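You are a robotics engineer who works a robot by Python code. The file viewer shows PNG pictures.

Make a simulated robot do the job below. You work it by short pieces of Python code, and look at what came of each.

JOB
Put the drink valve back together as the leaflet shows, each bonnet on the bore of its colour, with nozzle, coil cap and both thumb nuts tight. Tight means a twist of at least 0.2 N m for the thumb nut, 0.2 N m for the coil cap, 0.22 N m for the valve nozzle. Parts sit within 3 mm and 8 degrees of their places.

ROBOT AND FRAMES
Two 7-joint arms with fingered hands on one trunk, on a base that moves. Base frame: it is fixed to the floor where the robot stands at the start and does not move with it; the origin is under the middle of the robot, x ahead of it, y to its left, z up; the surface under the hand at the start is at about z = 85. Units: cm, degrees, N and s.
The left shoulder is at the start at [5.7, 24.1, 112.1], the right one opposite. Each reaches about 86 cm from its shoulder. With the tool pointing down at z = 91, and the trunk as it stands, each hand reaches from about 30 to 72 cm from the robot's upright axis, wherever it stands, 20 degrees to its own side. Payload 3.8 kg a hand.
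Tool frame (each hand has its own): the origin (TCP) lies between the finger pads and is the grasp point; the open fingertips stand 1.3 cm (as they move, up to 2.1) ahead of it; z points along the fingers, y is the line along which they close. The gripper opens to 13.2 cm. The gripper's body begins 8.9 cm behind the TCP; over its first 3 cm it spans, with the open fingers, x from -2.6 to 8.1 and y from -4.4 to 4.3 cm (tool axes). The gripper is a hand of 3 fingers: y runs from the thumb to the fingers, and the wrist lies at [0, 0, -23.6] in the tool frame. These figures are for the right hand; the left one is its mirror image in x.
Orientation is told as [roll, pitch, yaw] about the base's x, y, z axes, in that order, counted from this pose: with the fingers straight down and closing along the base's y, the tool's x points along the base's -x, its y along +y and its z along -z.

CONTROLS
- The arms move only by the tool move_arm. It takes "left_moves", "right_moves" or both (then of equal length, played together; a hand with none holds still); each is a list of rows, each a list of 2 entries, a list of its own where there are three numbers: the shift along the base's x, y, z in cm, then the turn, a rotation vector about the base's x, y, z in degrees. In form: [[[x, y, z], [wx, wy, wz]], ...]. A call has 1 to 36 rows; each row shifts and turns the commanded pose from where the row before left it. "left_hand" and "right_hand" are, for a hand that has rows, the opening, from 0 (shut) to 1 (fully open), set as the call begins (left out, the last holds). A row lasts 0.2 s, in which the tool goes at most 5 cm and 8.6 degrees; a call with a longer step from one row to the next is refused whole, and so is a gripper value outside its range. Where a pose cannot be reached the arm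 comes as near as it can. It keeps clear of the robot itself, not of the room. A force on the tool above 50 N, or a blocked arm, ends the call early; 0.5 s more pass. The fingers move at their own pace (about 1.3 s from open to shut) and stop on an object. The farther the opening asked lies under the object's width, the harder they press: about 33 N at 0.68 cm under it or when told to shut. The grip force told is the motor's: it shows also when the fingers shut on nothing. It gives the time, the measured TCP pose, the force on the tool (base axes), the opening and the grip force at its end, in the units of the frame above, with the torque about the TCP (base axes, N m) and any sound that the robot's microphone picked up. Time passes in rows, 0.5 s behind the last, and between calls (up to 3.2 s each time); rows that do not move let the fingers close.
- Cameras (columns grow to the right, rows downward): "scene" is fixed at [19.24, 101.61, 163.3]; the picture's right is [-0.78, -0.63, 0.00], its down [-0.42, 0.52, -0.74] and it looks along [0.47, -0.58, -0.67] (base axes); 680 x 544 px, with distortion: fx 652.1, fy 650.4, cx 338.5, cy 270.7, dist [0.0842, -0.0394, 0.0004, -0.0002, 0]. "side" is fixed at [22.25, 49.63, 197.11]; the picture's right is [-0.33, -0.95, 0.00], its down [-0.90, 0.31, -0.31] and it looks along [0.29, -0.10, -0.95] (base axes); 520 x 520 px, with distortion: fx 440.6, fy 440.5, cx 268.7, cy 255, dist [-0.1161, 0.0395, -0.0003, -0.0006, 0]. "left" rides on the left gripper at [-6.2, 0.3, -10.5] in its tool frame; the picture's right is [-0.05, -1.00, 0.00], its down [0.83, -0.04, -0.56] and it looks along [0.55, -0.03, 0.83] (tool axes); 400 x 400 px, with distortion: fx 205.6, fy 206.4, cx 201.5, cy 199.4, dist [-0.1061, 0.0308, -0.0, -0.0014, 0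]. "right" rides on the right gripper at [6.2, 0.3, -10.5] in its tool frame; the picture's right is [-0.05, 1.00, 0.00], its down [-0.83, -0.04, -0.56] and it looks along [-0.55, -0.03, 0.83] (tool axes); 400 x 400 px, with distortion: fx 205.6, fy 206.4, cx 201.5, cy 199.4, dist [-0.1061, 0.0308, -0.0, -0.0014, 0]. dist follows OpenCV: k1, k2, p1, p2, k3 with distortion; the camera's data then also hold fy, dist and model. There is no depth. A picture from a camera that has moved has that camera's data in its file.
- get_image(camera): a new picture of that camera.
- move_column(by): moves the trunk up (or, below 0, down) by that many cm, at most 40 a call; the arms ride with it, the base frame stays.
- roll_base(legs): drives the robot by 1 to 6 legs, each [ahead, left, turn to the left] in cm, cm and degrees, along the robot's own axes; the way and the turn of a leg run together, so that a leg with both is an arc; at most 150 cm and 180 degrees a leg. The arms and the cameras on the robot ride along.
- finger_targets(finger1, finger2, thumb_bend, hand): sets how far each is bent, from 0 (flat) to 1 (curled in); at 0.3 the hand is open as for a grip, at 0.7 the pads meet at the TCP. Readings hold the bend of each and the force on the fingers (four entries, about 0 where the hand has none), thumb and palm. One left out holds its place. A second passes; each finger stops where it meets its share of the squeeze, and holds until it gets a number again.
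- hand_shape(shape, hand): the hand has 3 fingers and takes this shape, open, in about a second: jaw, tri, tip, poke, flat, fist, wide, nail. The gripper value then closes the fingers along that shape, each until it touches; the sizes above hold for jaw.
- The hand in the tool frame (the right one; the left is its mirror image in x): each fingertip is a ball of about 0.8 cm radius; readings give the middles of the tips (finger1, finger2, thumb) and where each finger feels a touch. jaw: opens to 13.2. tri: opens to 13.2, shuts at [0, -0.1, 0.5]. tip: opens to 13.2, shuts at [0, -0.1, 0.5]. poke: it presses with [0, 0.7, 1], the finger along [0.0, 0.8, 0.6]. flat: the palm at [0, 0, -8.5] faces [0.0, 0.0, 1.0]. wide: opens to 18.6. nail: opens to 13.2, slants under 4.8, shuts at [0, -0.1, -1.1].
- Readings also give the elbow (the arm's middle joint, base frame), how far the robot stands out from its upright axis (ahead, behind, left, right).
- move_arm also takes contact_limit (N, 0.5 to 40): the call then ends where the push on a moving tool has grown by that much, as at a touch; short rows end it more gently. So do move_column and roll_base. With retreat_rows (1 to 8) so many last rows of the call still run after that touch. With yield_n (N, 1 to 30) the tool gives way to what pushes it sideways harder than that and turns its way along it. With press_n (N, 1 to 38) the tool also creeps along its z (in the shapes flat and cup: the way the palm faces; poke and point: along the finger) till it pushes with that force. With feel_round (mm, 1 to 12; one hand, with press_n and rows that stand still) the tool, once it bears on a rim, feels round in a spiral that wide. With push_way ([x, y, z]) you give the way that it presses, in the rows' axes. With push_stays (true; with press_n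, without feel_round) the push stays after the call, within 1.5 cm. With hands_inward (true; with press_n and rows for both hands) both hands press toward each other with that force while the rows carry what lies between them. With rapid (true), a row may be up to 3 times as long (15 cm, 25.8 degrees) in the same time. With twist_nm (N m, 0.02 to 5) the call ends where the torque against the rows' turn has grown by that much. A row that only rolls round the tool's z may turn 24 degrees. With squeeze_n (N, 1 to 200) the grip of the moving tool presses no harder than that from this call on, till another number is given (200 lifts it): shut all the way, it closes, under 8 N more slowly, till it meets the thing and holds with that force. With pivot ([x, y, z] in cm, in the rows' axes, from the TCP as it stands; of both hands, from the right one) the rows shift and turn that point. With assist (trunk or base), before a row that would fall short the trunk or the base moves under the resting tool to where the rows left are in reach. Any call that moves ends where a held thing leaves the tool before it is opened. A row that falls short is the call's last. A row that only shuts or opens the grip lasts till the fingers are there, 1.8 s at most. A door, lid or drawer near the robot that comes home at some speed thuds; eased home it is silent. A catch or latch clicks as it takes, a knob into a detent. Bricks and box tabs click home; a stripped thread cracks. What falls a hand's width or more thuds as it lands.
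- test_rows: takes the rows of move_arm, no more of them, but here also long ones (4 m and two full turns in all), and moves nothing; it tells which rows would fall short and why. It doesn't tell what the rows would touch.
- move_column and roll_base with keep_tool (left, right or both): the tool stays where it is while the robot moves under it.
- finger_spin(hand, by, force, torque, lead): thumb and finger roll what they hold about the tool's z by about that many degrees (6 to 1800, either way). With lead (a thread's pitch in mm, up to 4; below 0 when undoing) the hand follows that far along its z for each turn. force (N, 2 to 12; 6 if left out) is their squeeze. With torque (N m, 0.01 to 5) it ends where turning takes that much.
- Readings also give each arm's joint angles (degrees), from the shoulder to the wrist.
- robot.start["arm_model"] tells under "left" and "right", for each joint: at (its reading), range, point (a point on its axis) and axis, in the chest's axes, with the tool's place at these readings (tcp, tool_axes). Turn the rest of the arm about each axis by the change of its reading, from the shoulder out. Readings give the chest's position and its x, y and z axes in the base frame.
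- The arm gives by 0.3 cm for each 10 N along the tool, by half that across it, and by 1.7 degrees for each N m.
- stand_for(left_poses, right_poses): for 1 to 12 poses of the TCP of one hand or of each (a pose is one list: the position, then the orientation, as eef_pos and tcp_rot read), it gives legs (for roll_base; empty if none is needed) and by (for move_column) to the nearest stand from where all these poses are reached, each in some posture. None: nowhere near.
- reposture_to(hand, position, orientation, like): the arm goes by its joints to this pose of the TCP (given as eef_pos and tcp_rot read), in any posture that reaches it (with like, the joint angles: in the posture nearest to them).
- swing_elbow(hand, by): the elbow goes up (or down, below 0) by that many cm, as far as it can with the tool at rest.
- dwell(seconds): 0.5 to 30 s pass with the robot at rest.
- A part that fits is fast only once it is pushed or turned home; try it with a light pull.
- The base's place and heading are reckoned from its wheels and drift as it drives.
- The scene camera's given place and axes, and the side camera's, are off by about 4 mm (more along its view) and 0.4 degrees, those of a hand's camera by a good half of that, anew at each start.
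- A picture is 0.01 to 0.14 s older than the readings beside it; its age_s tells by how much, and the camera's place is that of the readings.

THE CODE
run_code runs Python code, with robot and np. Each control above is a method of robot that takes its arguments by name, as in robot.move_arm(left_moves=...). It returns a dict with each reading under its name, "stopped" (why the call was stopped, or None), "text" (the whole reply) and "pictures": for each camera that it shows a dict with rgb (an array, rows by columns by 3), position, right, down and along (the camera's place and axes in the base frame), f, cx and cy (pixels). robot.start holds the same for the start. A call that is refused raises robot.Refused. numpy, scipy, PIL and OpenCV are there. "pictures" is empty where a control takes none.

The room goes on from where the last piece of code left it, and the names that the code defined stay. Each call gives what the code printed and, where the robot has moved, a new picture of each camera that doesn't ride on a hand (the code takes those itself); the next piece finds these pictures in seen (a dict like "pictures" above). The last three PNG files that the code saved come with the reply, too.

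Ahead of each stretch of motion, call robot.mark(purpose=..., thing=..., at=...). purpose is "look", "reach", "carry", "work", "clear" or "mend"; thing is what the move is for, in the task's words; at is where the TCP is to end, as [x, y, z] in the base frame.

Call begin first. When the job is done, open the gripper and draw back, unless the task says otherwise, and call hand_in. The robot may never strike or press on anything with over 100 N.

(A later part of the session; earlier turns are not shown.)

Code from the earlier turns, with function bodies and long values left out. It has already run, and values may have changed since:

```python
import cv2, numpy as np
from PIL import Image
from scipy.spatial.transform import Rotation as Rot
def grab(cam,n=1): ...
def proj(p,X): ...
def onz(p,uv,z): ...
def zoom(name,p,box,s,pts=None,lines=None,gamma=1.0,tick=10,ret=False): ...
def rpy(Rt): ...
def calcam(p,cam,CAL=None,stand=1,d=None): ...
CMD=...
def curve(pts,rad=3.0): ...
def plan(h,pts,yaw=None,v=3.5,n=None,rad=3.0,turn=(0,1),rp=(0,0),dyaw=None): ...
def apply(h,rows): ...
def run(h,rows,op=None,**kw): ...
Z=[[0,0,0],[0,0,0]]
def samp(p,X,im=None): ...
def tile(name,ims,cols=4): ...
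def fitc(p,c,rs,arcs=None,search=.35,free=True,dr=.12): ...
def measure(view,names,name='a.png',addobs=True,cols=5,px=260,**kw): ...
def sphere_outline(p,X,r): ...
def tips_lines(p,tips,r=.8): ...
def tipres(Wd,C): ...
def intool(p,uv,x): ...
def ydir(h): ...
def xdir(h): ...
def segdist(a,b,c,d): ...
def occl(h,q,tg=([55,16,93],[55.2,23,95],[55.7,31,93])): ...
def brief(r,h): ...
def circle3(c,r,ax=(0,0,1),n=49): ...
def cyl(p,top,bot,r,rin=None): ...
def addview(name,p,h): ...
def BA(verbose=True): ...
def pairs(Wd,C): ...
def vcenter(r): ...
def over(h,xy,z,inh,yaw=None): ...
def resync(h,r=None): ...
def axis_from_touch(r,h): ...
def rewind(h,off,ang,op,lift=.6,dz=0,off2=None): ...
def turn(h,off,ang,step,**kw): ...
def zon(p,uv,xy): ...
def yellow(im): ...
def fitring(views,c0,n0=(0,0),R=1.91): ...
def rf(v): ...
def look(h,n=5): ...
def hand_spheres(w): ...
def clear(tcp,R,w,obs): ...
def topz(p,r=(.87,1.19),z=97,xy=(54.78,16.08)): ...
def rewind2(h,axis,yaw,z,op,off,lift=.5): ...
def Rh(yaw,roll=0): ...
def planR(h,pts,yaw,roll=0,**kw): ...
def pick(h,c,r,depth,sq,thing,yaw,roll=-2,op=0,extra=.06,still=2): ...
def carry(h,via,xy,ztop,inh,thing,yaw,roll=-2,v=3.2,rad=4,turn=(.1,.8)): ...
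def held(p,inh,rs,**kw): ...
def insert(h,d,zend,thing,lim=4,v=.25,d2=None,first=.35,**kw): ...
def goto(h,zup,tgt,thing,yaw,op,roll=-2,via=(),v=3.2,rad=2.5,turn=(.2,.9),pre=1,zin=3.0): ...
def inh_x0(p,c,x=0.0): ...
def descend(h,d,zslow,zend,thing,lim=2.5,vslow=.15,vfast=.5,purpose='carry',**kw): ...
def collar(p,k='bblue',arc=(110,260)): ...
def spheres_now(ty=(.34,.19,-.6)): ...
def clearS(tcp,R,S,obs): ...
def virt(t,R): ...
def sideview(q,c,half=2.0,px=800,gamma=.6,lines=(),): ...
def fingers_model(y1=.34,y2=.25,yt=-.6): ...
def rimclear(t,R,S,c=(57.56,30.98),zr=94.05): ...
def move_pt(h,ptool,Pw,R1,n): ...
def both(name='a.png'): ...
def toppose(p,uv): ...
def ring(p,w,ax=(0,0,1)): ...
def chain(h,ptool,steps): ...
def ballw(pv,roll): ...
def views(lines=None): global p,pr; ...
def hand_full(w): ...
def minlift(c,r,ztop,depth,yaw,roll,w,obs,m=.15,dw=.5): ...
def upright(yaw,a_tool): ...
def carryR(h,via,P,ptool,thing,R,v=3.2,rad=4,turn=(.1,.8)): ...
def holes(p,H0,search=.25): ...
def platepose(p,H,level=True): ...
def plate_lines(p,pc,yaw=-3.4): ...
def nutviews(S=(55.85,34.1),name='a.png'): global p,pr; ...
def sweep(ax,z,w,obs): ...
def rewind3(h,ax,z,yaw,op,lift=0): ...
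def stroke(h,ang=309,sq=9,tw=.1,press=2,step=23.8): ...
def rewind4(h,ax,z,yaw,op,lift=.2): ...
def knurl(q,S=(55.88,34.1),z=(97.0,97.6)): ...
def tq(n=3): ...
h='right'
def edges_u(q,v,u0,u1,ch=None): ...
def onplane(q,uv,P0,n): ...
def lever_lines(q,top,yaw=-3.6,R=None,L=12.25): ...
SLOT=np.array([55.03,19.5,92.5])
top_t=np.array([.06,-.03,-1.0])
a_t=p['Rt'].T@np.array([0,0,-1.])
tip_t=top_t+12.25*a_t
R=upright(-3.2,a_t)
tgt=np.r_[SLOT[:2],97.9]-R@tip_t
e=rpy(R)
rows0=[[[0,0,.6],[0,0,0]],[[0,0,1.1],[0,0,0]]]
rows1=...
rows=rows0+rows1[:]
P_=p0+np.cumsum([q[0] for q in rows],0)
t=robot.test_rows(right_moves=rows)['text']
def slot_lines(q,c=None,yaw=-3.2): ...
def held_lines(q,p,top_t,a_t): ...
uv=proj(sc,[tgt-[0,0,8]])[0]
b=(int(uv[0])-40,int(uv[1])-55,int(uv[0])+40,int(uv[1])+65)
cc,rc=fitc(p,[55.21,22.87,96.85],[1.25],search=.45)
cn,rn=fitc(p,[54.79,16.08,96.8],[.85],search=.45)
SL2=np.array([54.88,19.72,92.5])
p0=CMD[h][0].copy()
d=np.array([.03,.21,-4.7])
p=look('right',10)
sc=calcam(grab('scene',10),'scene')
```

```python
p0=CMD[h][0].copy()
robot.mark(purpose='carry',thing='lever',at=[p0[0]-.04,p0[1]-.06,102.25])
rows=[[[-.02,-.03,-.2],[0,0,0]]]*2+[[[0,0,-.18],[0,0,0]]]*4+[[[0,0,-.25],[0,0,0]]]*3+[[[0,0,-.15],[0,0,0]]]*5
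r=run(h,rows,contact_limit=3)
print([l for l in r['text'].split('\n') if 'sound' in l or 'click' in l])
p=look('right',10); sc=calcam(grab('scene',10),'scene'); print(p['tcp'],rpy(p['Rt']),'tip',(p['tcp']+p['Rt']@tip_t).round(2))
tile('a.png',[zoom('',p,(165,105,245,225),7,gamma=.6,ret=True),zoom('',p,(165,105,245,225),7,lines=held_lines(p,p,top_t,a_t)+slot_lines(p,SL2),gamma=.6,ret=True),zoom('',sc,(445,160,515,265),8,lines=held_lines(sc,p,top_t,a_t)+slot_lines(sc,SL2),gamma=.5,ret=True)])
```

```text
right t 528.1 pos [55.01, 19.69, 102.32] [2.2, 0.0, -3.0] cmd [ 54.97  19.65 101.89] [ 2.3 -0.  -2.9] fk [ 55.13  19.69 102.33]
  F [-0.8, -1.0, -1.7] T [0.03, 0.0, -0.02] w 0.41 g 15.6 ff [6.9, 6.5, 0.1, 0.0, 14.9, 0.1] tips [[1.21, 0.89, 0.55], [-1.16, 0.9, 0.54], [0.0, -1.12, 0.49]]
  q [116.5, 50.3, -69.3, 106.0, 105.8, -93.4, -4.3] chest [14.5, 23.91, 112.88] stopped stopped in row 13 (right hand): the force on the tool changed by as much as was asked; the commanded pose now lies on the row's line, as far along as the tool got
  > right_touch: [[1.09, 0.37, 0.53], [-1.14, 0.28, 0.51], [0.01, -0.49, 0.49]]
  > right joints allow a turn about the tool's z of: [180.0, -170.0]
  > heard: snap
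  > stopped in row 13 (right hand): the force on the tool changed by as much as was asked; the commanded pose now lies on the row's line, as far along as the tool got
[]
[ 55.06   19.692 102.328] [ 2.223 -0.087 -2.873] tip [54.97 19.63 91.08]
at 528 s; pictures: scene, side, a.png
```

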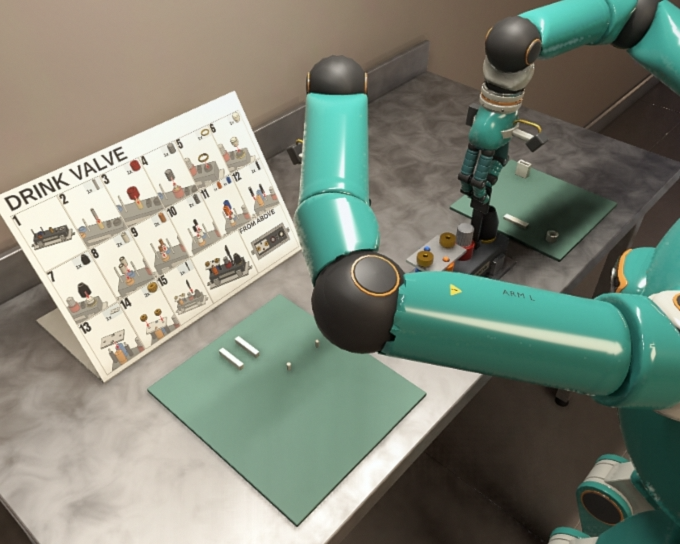

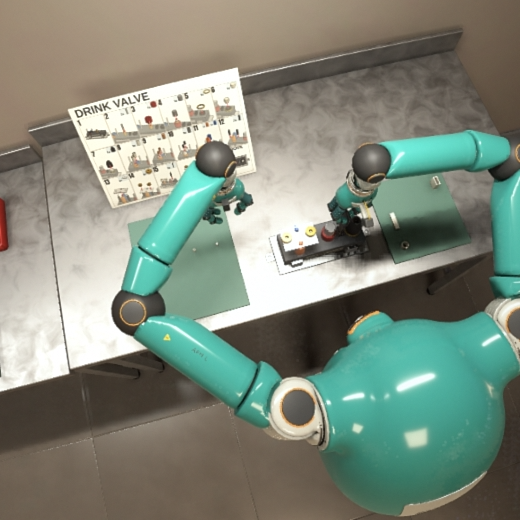

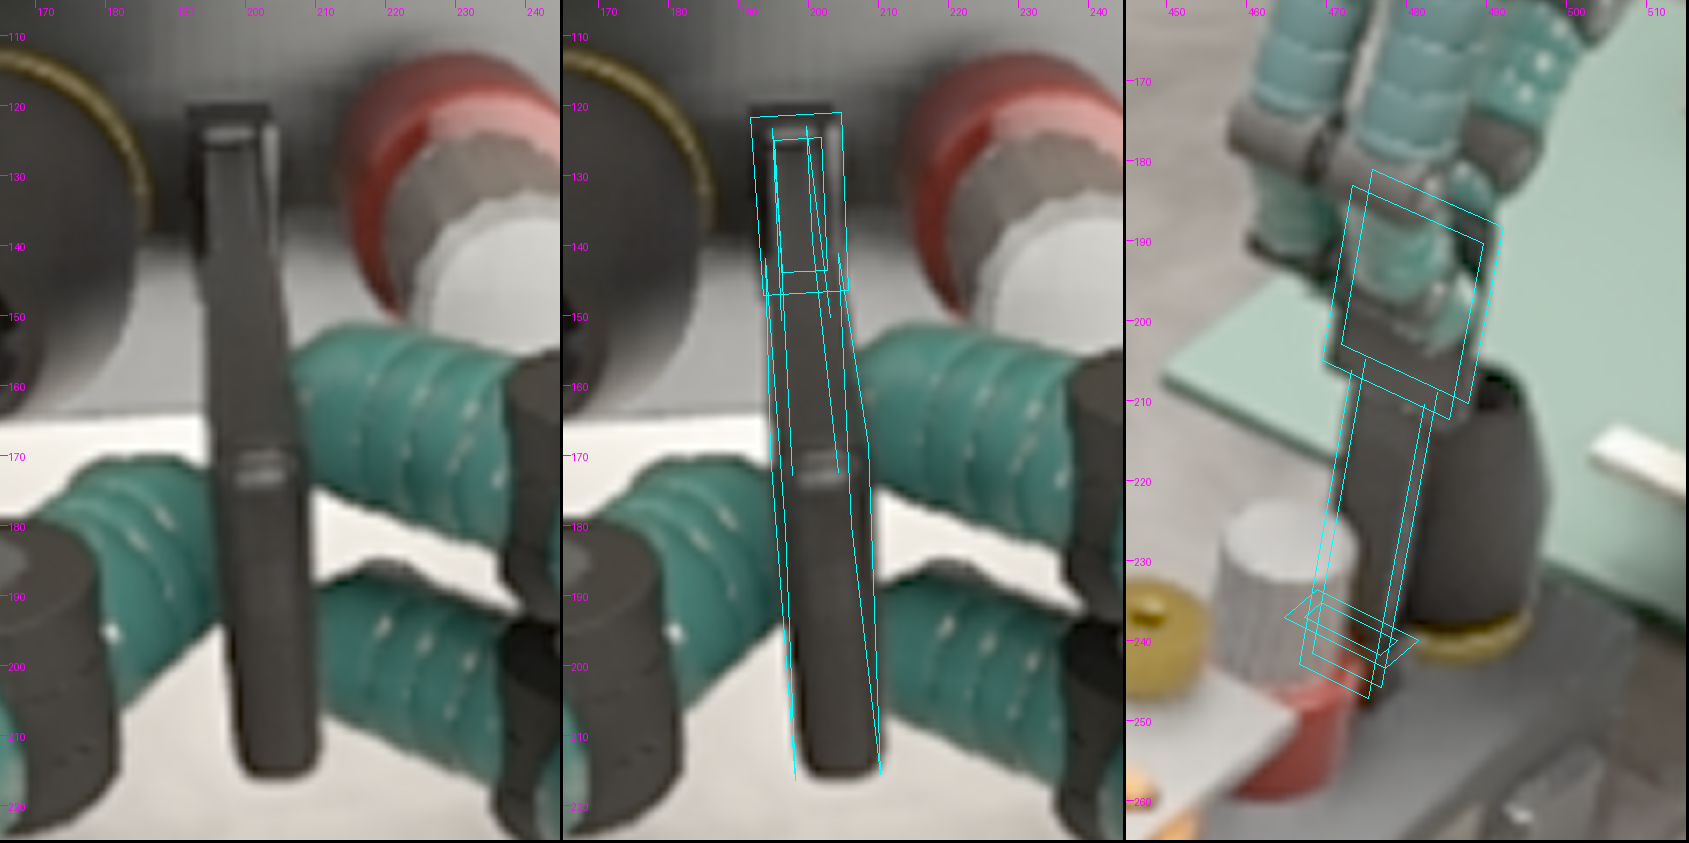

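```python
robot.mark(purpose='work',thing='lever',at=CMD[h][0].tolist())
r=run(h,[[[0,0,-.1],[0,0,0]]]*3+[Z]*2)
r=run(h,[[[0,0,.13],[0,0,0]]]*3+[Z]*2)
keep=[CMD[h][0].copy(),CMD[h][1].copy()]
p=look('right',6); CMD[h]=keep; print(p['tcp'])
zoom('a.png',p,(165,105,245,225),7,lines=held_lines(p,p,top_t,a_t)+slot_lines(p,SL2),gamma=.6)
```

```text
right t 529.1 pos [55.02, 19.69, 102.27] [2.3, -0.1, -3.0] cmd [ 55.06  19.69 102.03] [ 2.2 -0.1 -2.9] fk [ 55.11  19.64 102.23]
  F [-1.1, -2.1, 3.5] T [0.0, -0.01, -0.02] w 0.4 g 16.3 ff [7.3, 6.9, 0.1, 0.0, 16.2, 0.1] tips [[1.21, 0.89, 0.55], [-1.16, 0.9, 0.54], [0.0, -1.12, 0.49]]
  q [116.3, 50.3, -69.3, 106.0, 105.7, -93.4, -4.4] chest [14.46, 23.91, 112.89] stopped None
  > left_mean force: [-0.27, 0.01, -0.24]
  > right_mean force: [-1.07, -2.06, 3.94]
  > right_touch: [[1.08, 0.29, 0.57], [-1.21, 0.32, 0.45], [0.01, -0.51, 0.48]]
  > right joints allow a turn about the tool's z of: [180.0, -170.0]
right t 530.2 pos [55.02, 19.67, 102.34] [2.2, 0.0, -3.0] cmd [ 55.06  19.69 102.42] [ 2.2 -0.1 -2.9] fk [ 55.13  19.67 102.3 ]
  F [-0.3, -0.4, -5.3] T [-0.02, -0.01, -0.04] w 0.39 g 16.1 ff [7.1, 6.4, 0.0, 0.1, 13.6, 0.0] tips [[1.21, 0.89, 0.55], [-1.16, 0.9, 0.54], [0.0, -1.12, 0.49]]
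  q [116.4, 50.3, -69.2, 106.0, 105.8, -93.5, -4.3] chest [14.52, 23.92, 112.88] stopped None
  > left_mean force: [-0.1, -0.02, 0.32]
  > right_mean force: [0.12, 0.08, -4.26]
  > right_touch: [[1.08, 0.3, 0.57], [-1.14, 0.28, 0.5], [-0.08, -0.55, 0.38]]
  > right joints allow a turn about the tool's z of: [180.0, -170.0]
[ 55.068  19.673 102.336]
at 530 s; pictures: scene, side, a.png
```

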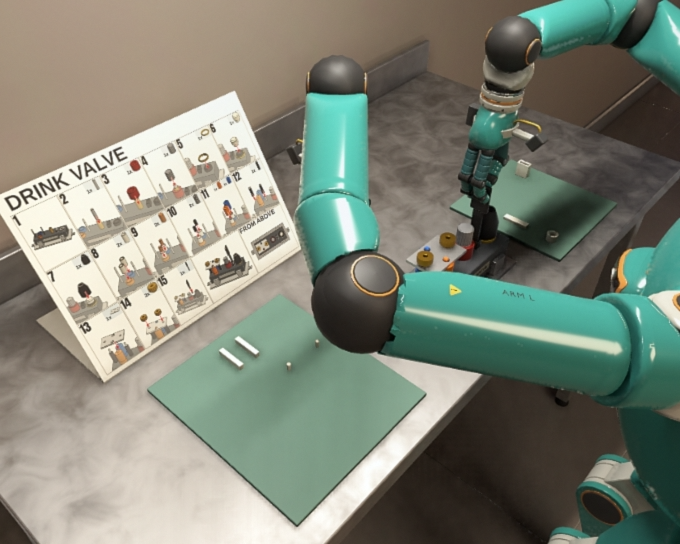

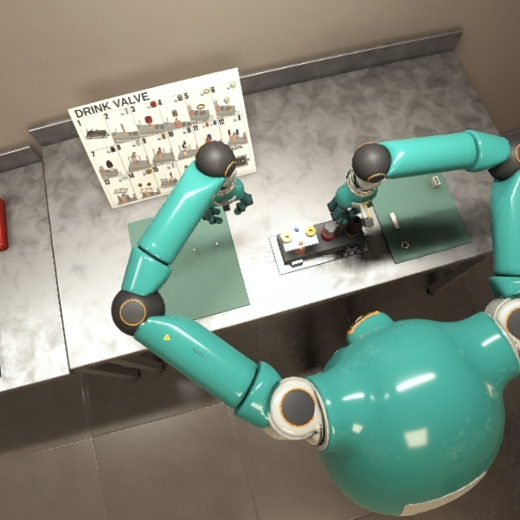

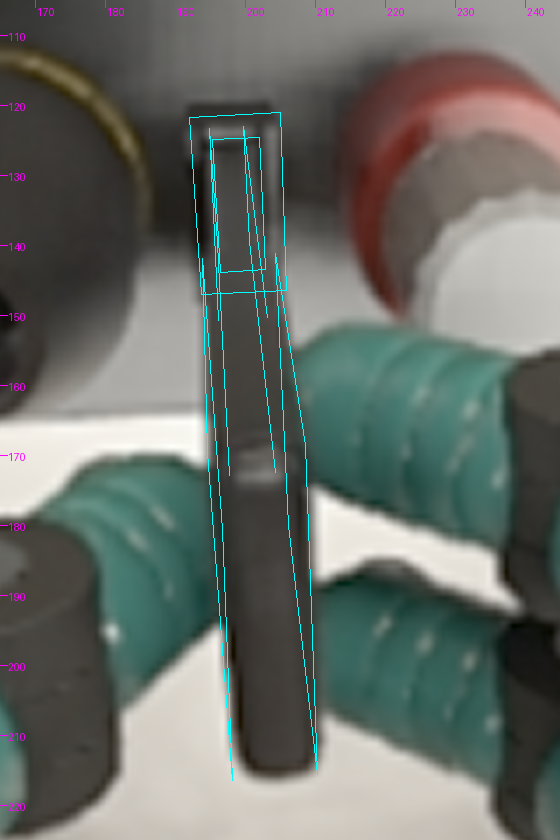

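```python
p0=CMD[h][0].copy(); tgt=np.array([55,3,111.])
robot.mark(purpose='clear',thing='lever',at=tgt.tolist())
rows=[Z]+plan(h,[np.r_[p0[:2],108.5],tgt],yaw=-3,v=3.2,rad=2.2,turn=(.3,1))
t=robot.test_rows(right_moves=rows)['text']; assert 'every row is in reach' in t,t
r=robot.move_arm(right_moves=rows,left_moves=[Z]*len(rows),right_hand=.7,left_hand=.7); apply(h,rows); brief(r,h)
p=look('right',10); pl=look('left',10); sc=calcam(grab('scene',10),'scene'); sd=calcam(grab('side',10),'side')
LTf=np.array([55.0,19.62,103.27])
tile('a.png',[zoom('',sc,(390,170,530,300),6,gamma=.7,ret=True),zoom('',sd,(262,190,382,290),7.5,gamma=.7,ret=True)])
tile('b.png',[zoom('',p,(200,40,400,240),4.5,gamma=.7,ret=True),zoom('',p,(200,40,400,240),4.5,lines=lever_lines(p,LTf,-3.2),gamma=.7,ret=True)])
```

```text
right t 534.4 pos [55.07, 3.0, 110.88] [0.4, -0.1, -2.8] cmd [ 55.   3. 111.] [ 0.  0. -3.] fk [ 55.06   2.96 110.94]
  F [0.2, -0.3, -0.1] T [0.04, -0.01, 0.0] w 9.12 g 0.1 ff [0.0, 0.1, 0.0, 0.0, 0.1, 0.0] tips [[1.16, 5.41, 0.66], [-1.16, 5.29, 0.6], [-0.01, -5.56, 0.42]]
  q [115.3, 74.5, -60.3, 107.7, 113.9, -107.0, -22.4] chest [14.43, 23.83, 113.08] stopped None
  > left joints allow a turn about the tool's z of: [130.0, -220.0]
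  > right joints allow a turn about the tool's z of: [200.0, -150.0]
at 534 s; pictures: scene, side, a.png, b.png
```

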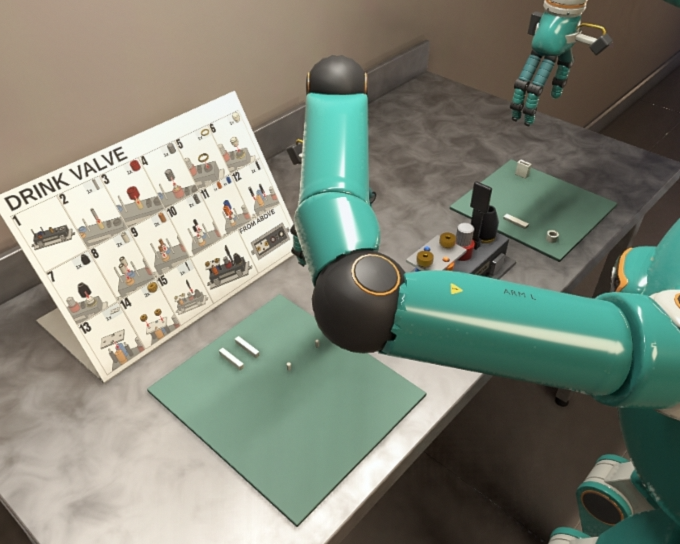

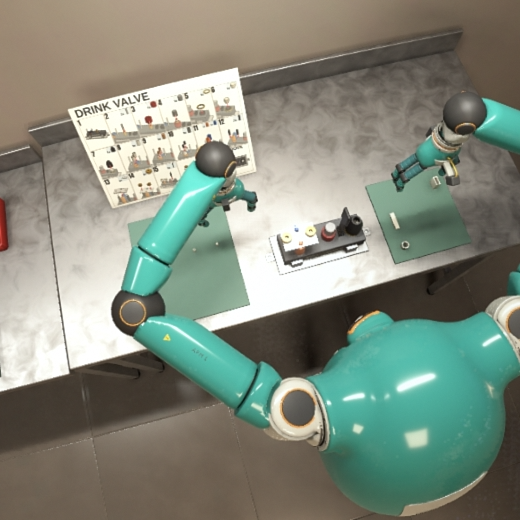

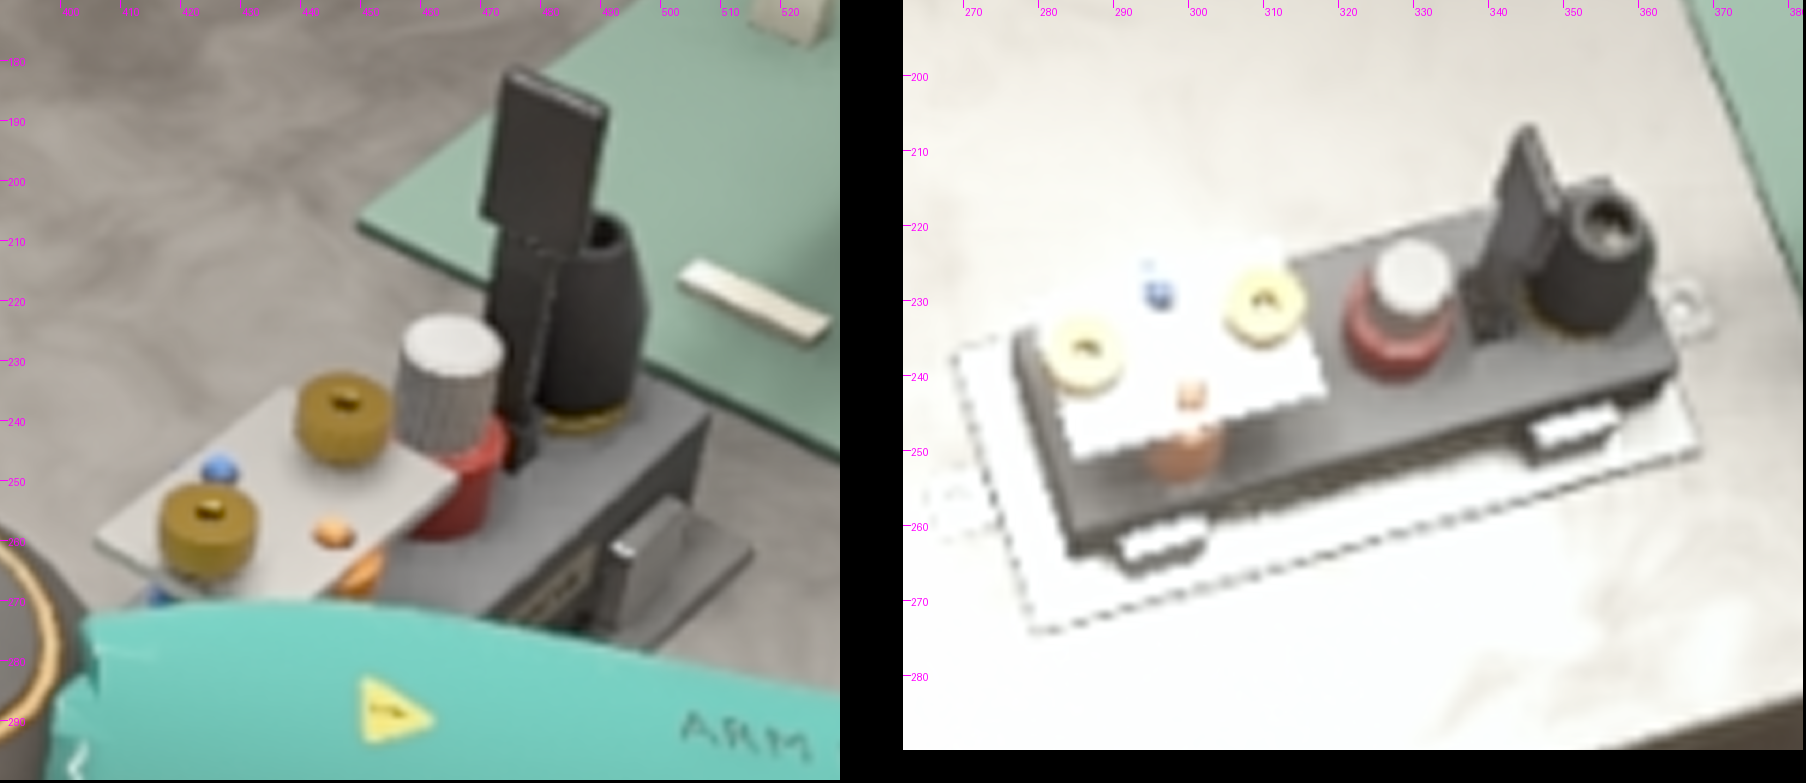

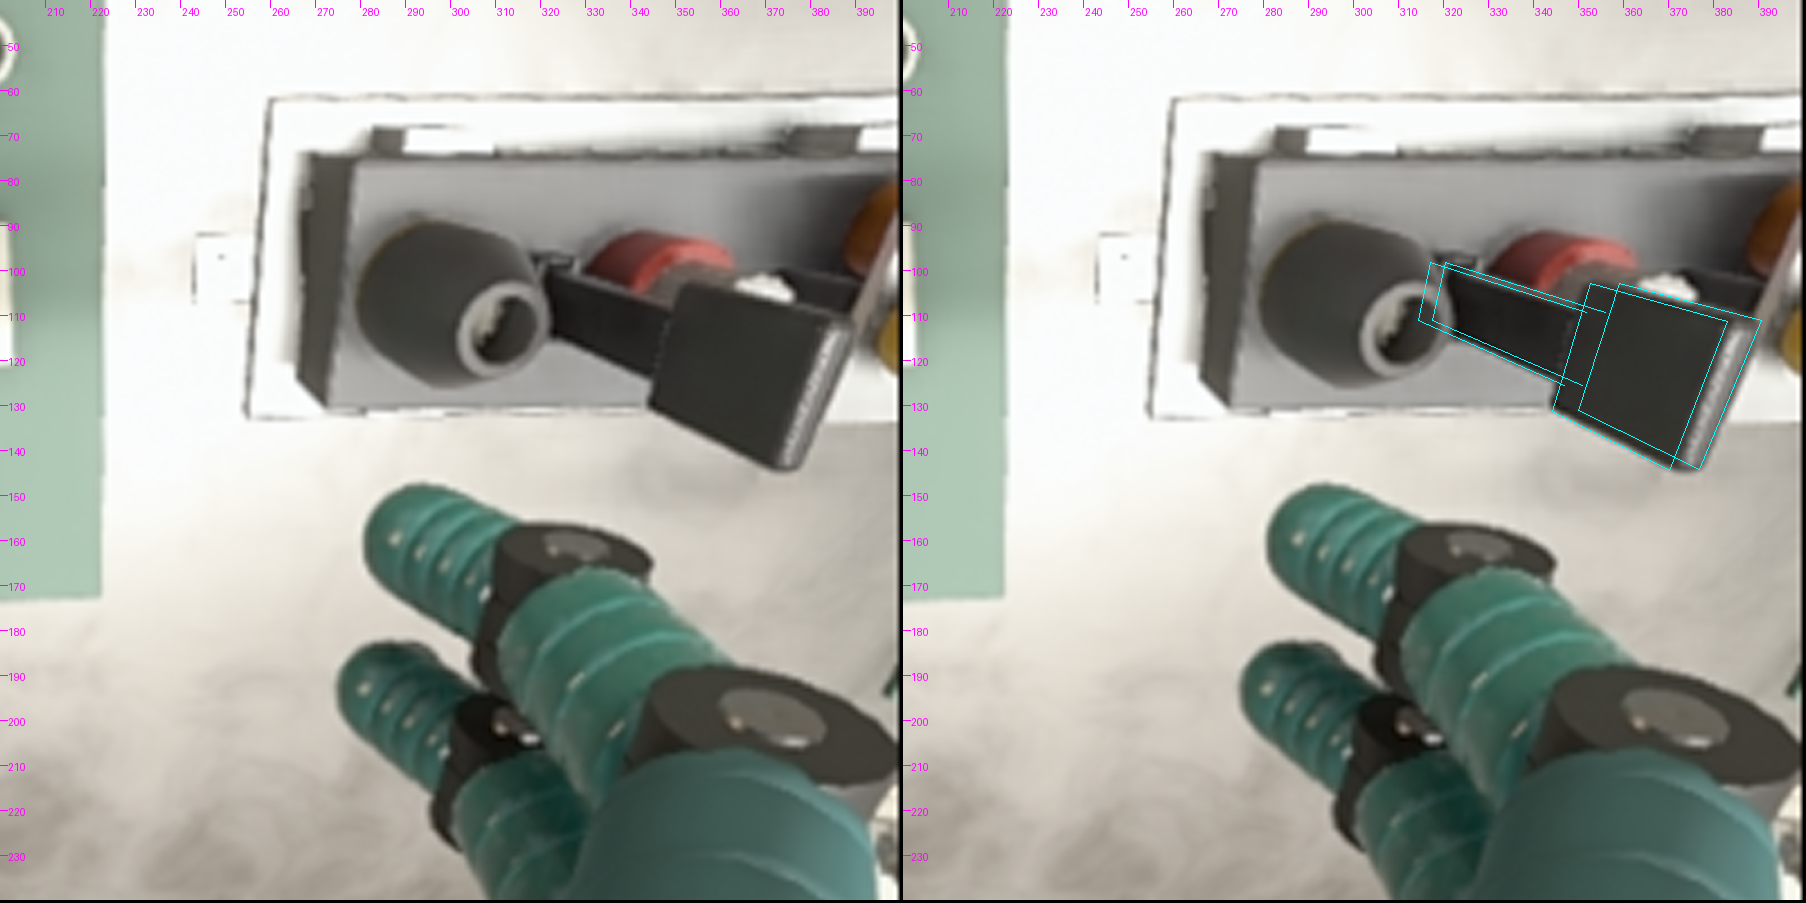

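```python
s0=robot.start['pictures']['scene']['rgb']; s1=np.clip(sc['f32'],0,255).astype(np.uint8)
def crop(im,b,k): return np.array(Image.fromarray(im).crop(b).resize(((b[2]-b[0])*k,(b[3]-b[1])*k),Image.BICUBIC))
tile('a.png',[crop(s0,(440,110,630,270),4),crop(s1,(440,110,630,270),4),crop(s0,(170,290,420,490),3),crop(s1,(170,290,420,490),3)],2)
```

```text
at 534 s; pictures: a.png
```

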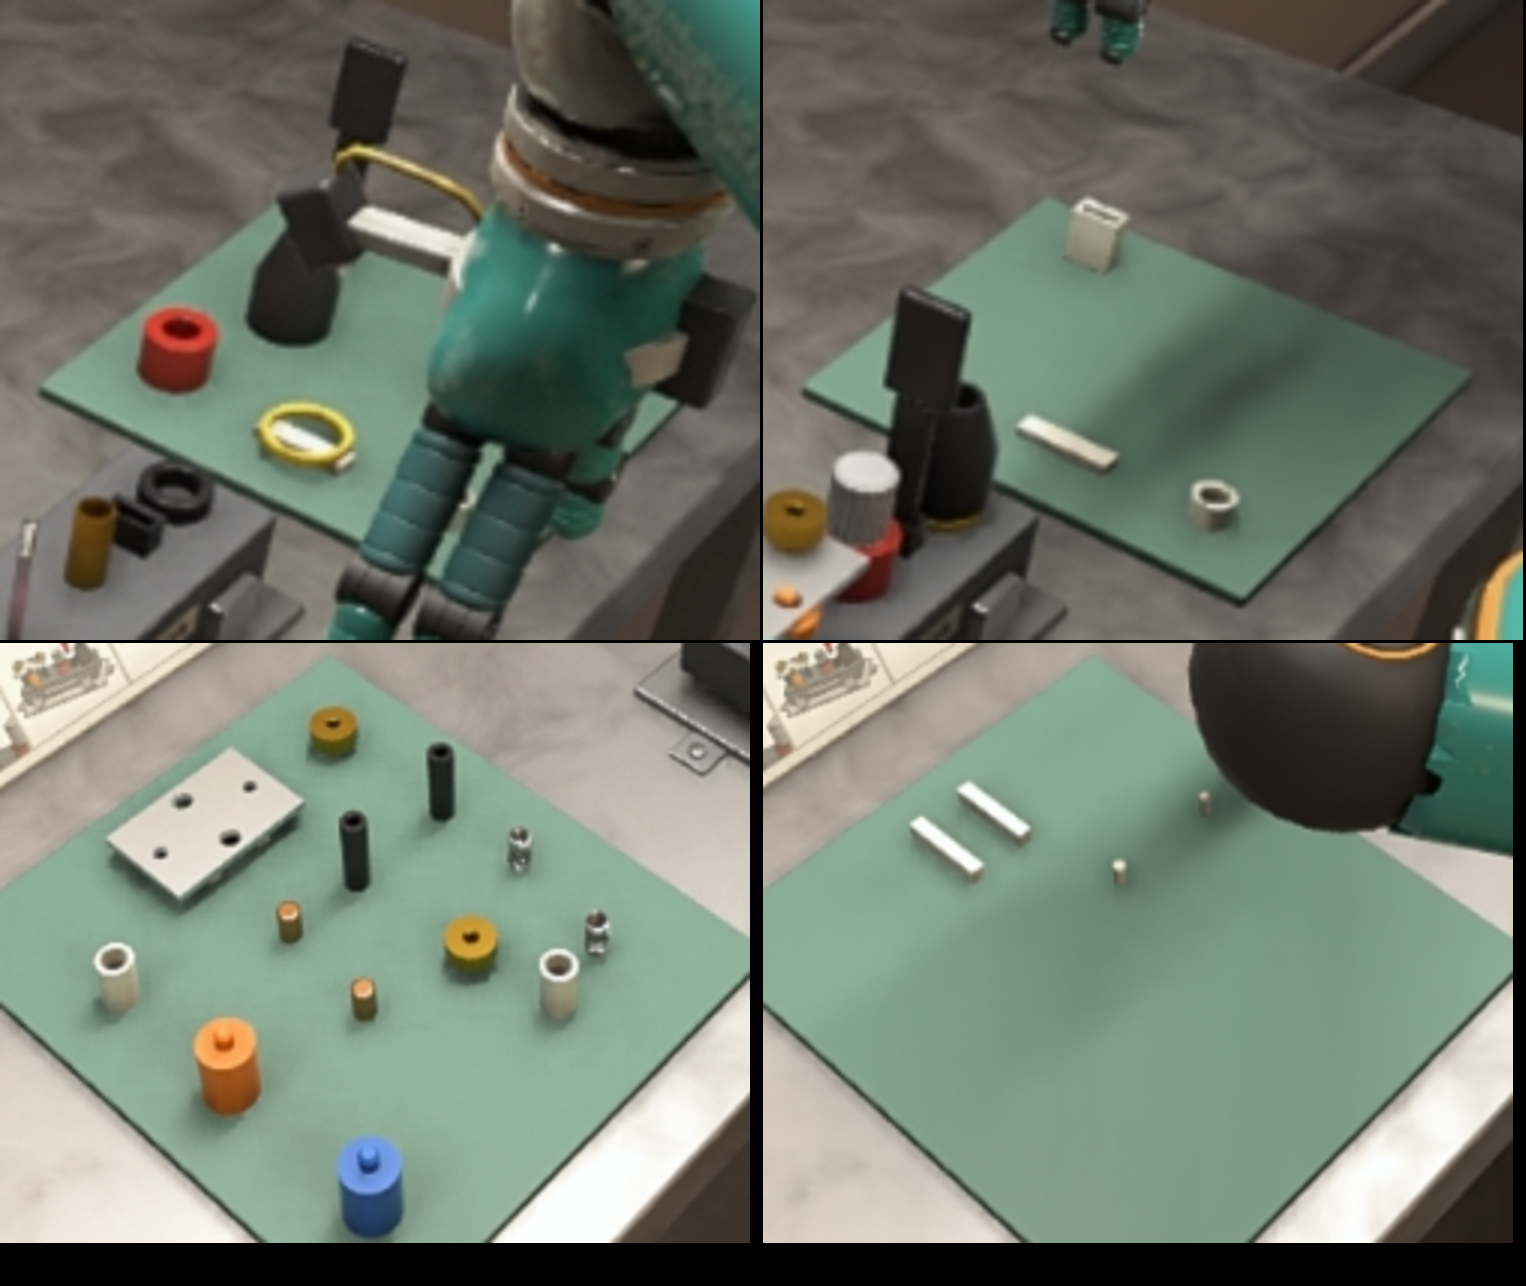

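Request:
hand_in()

```text
Handed in.
```

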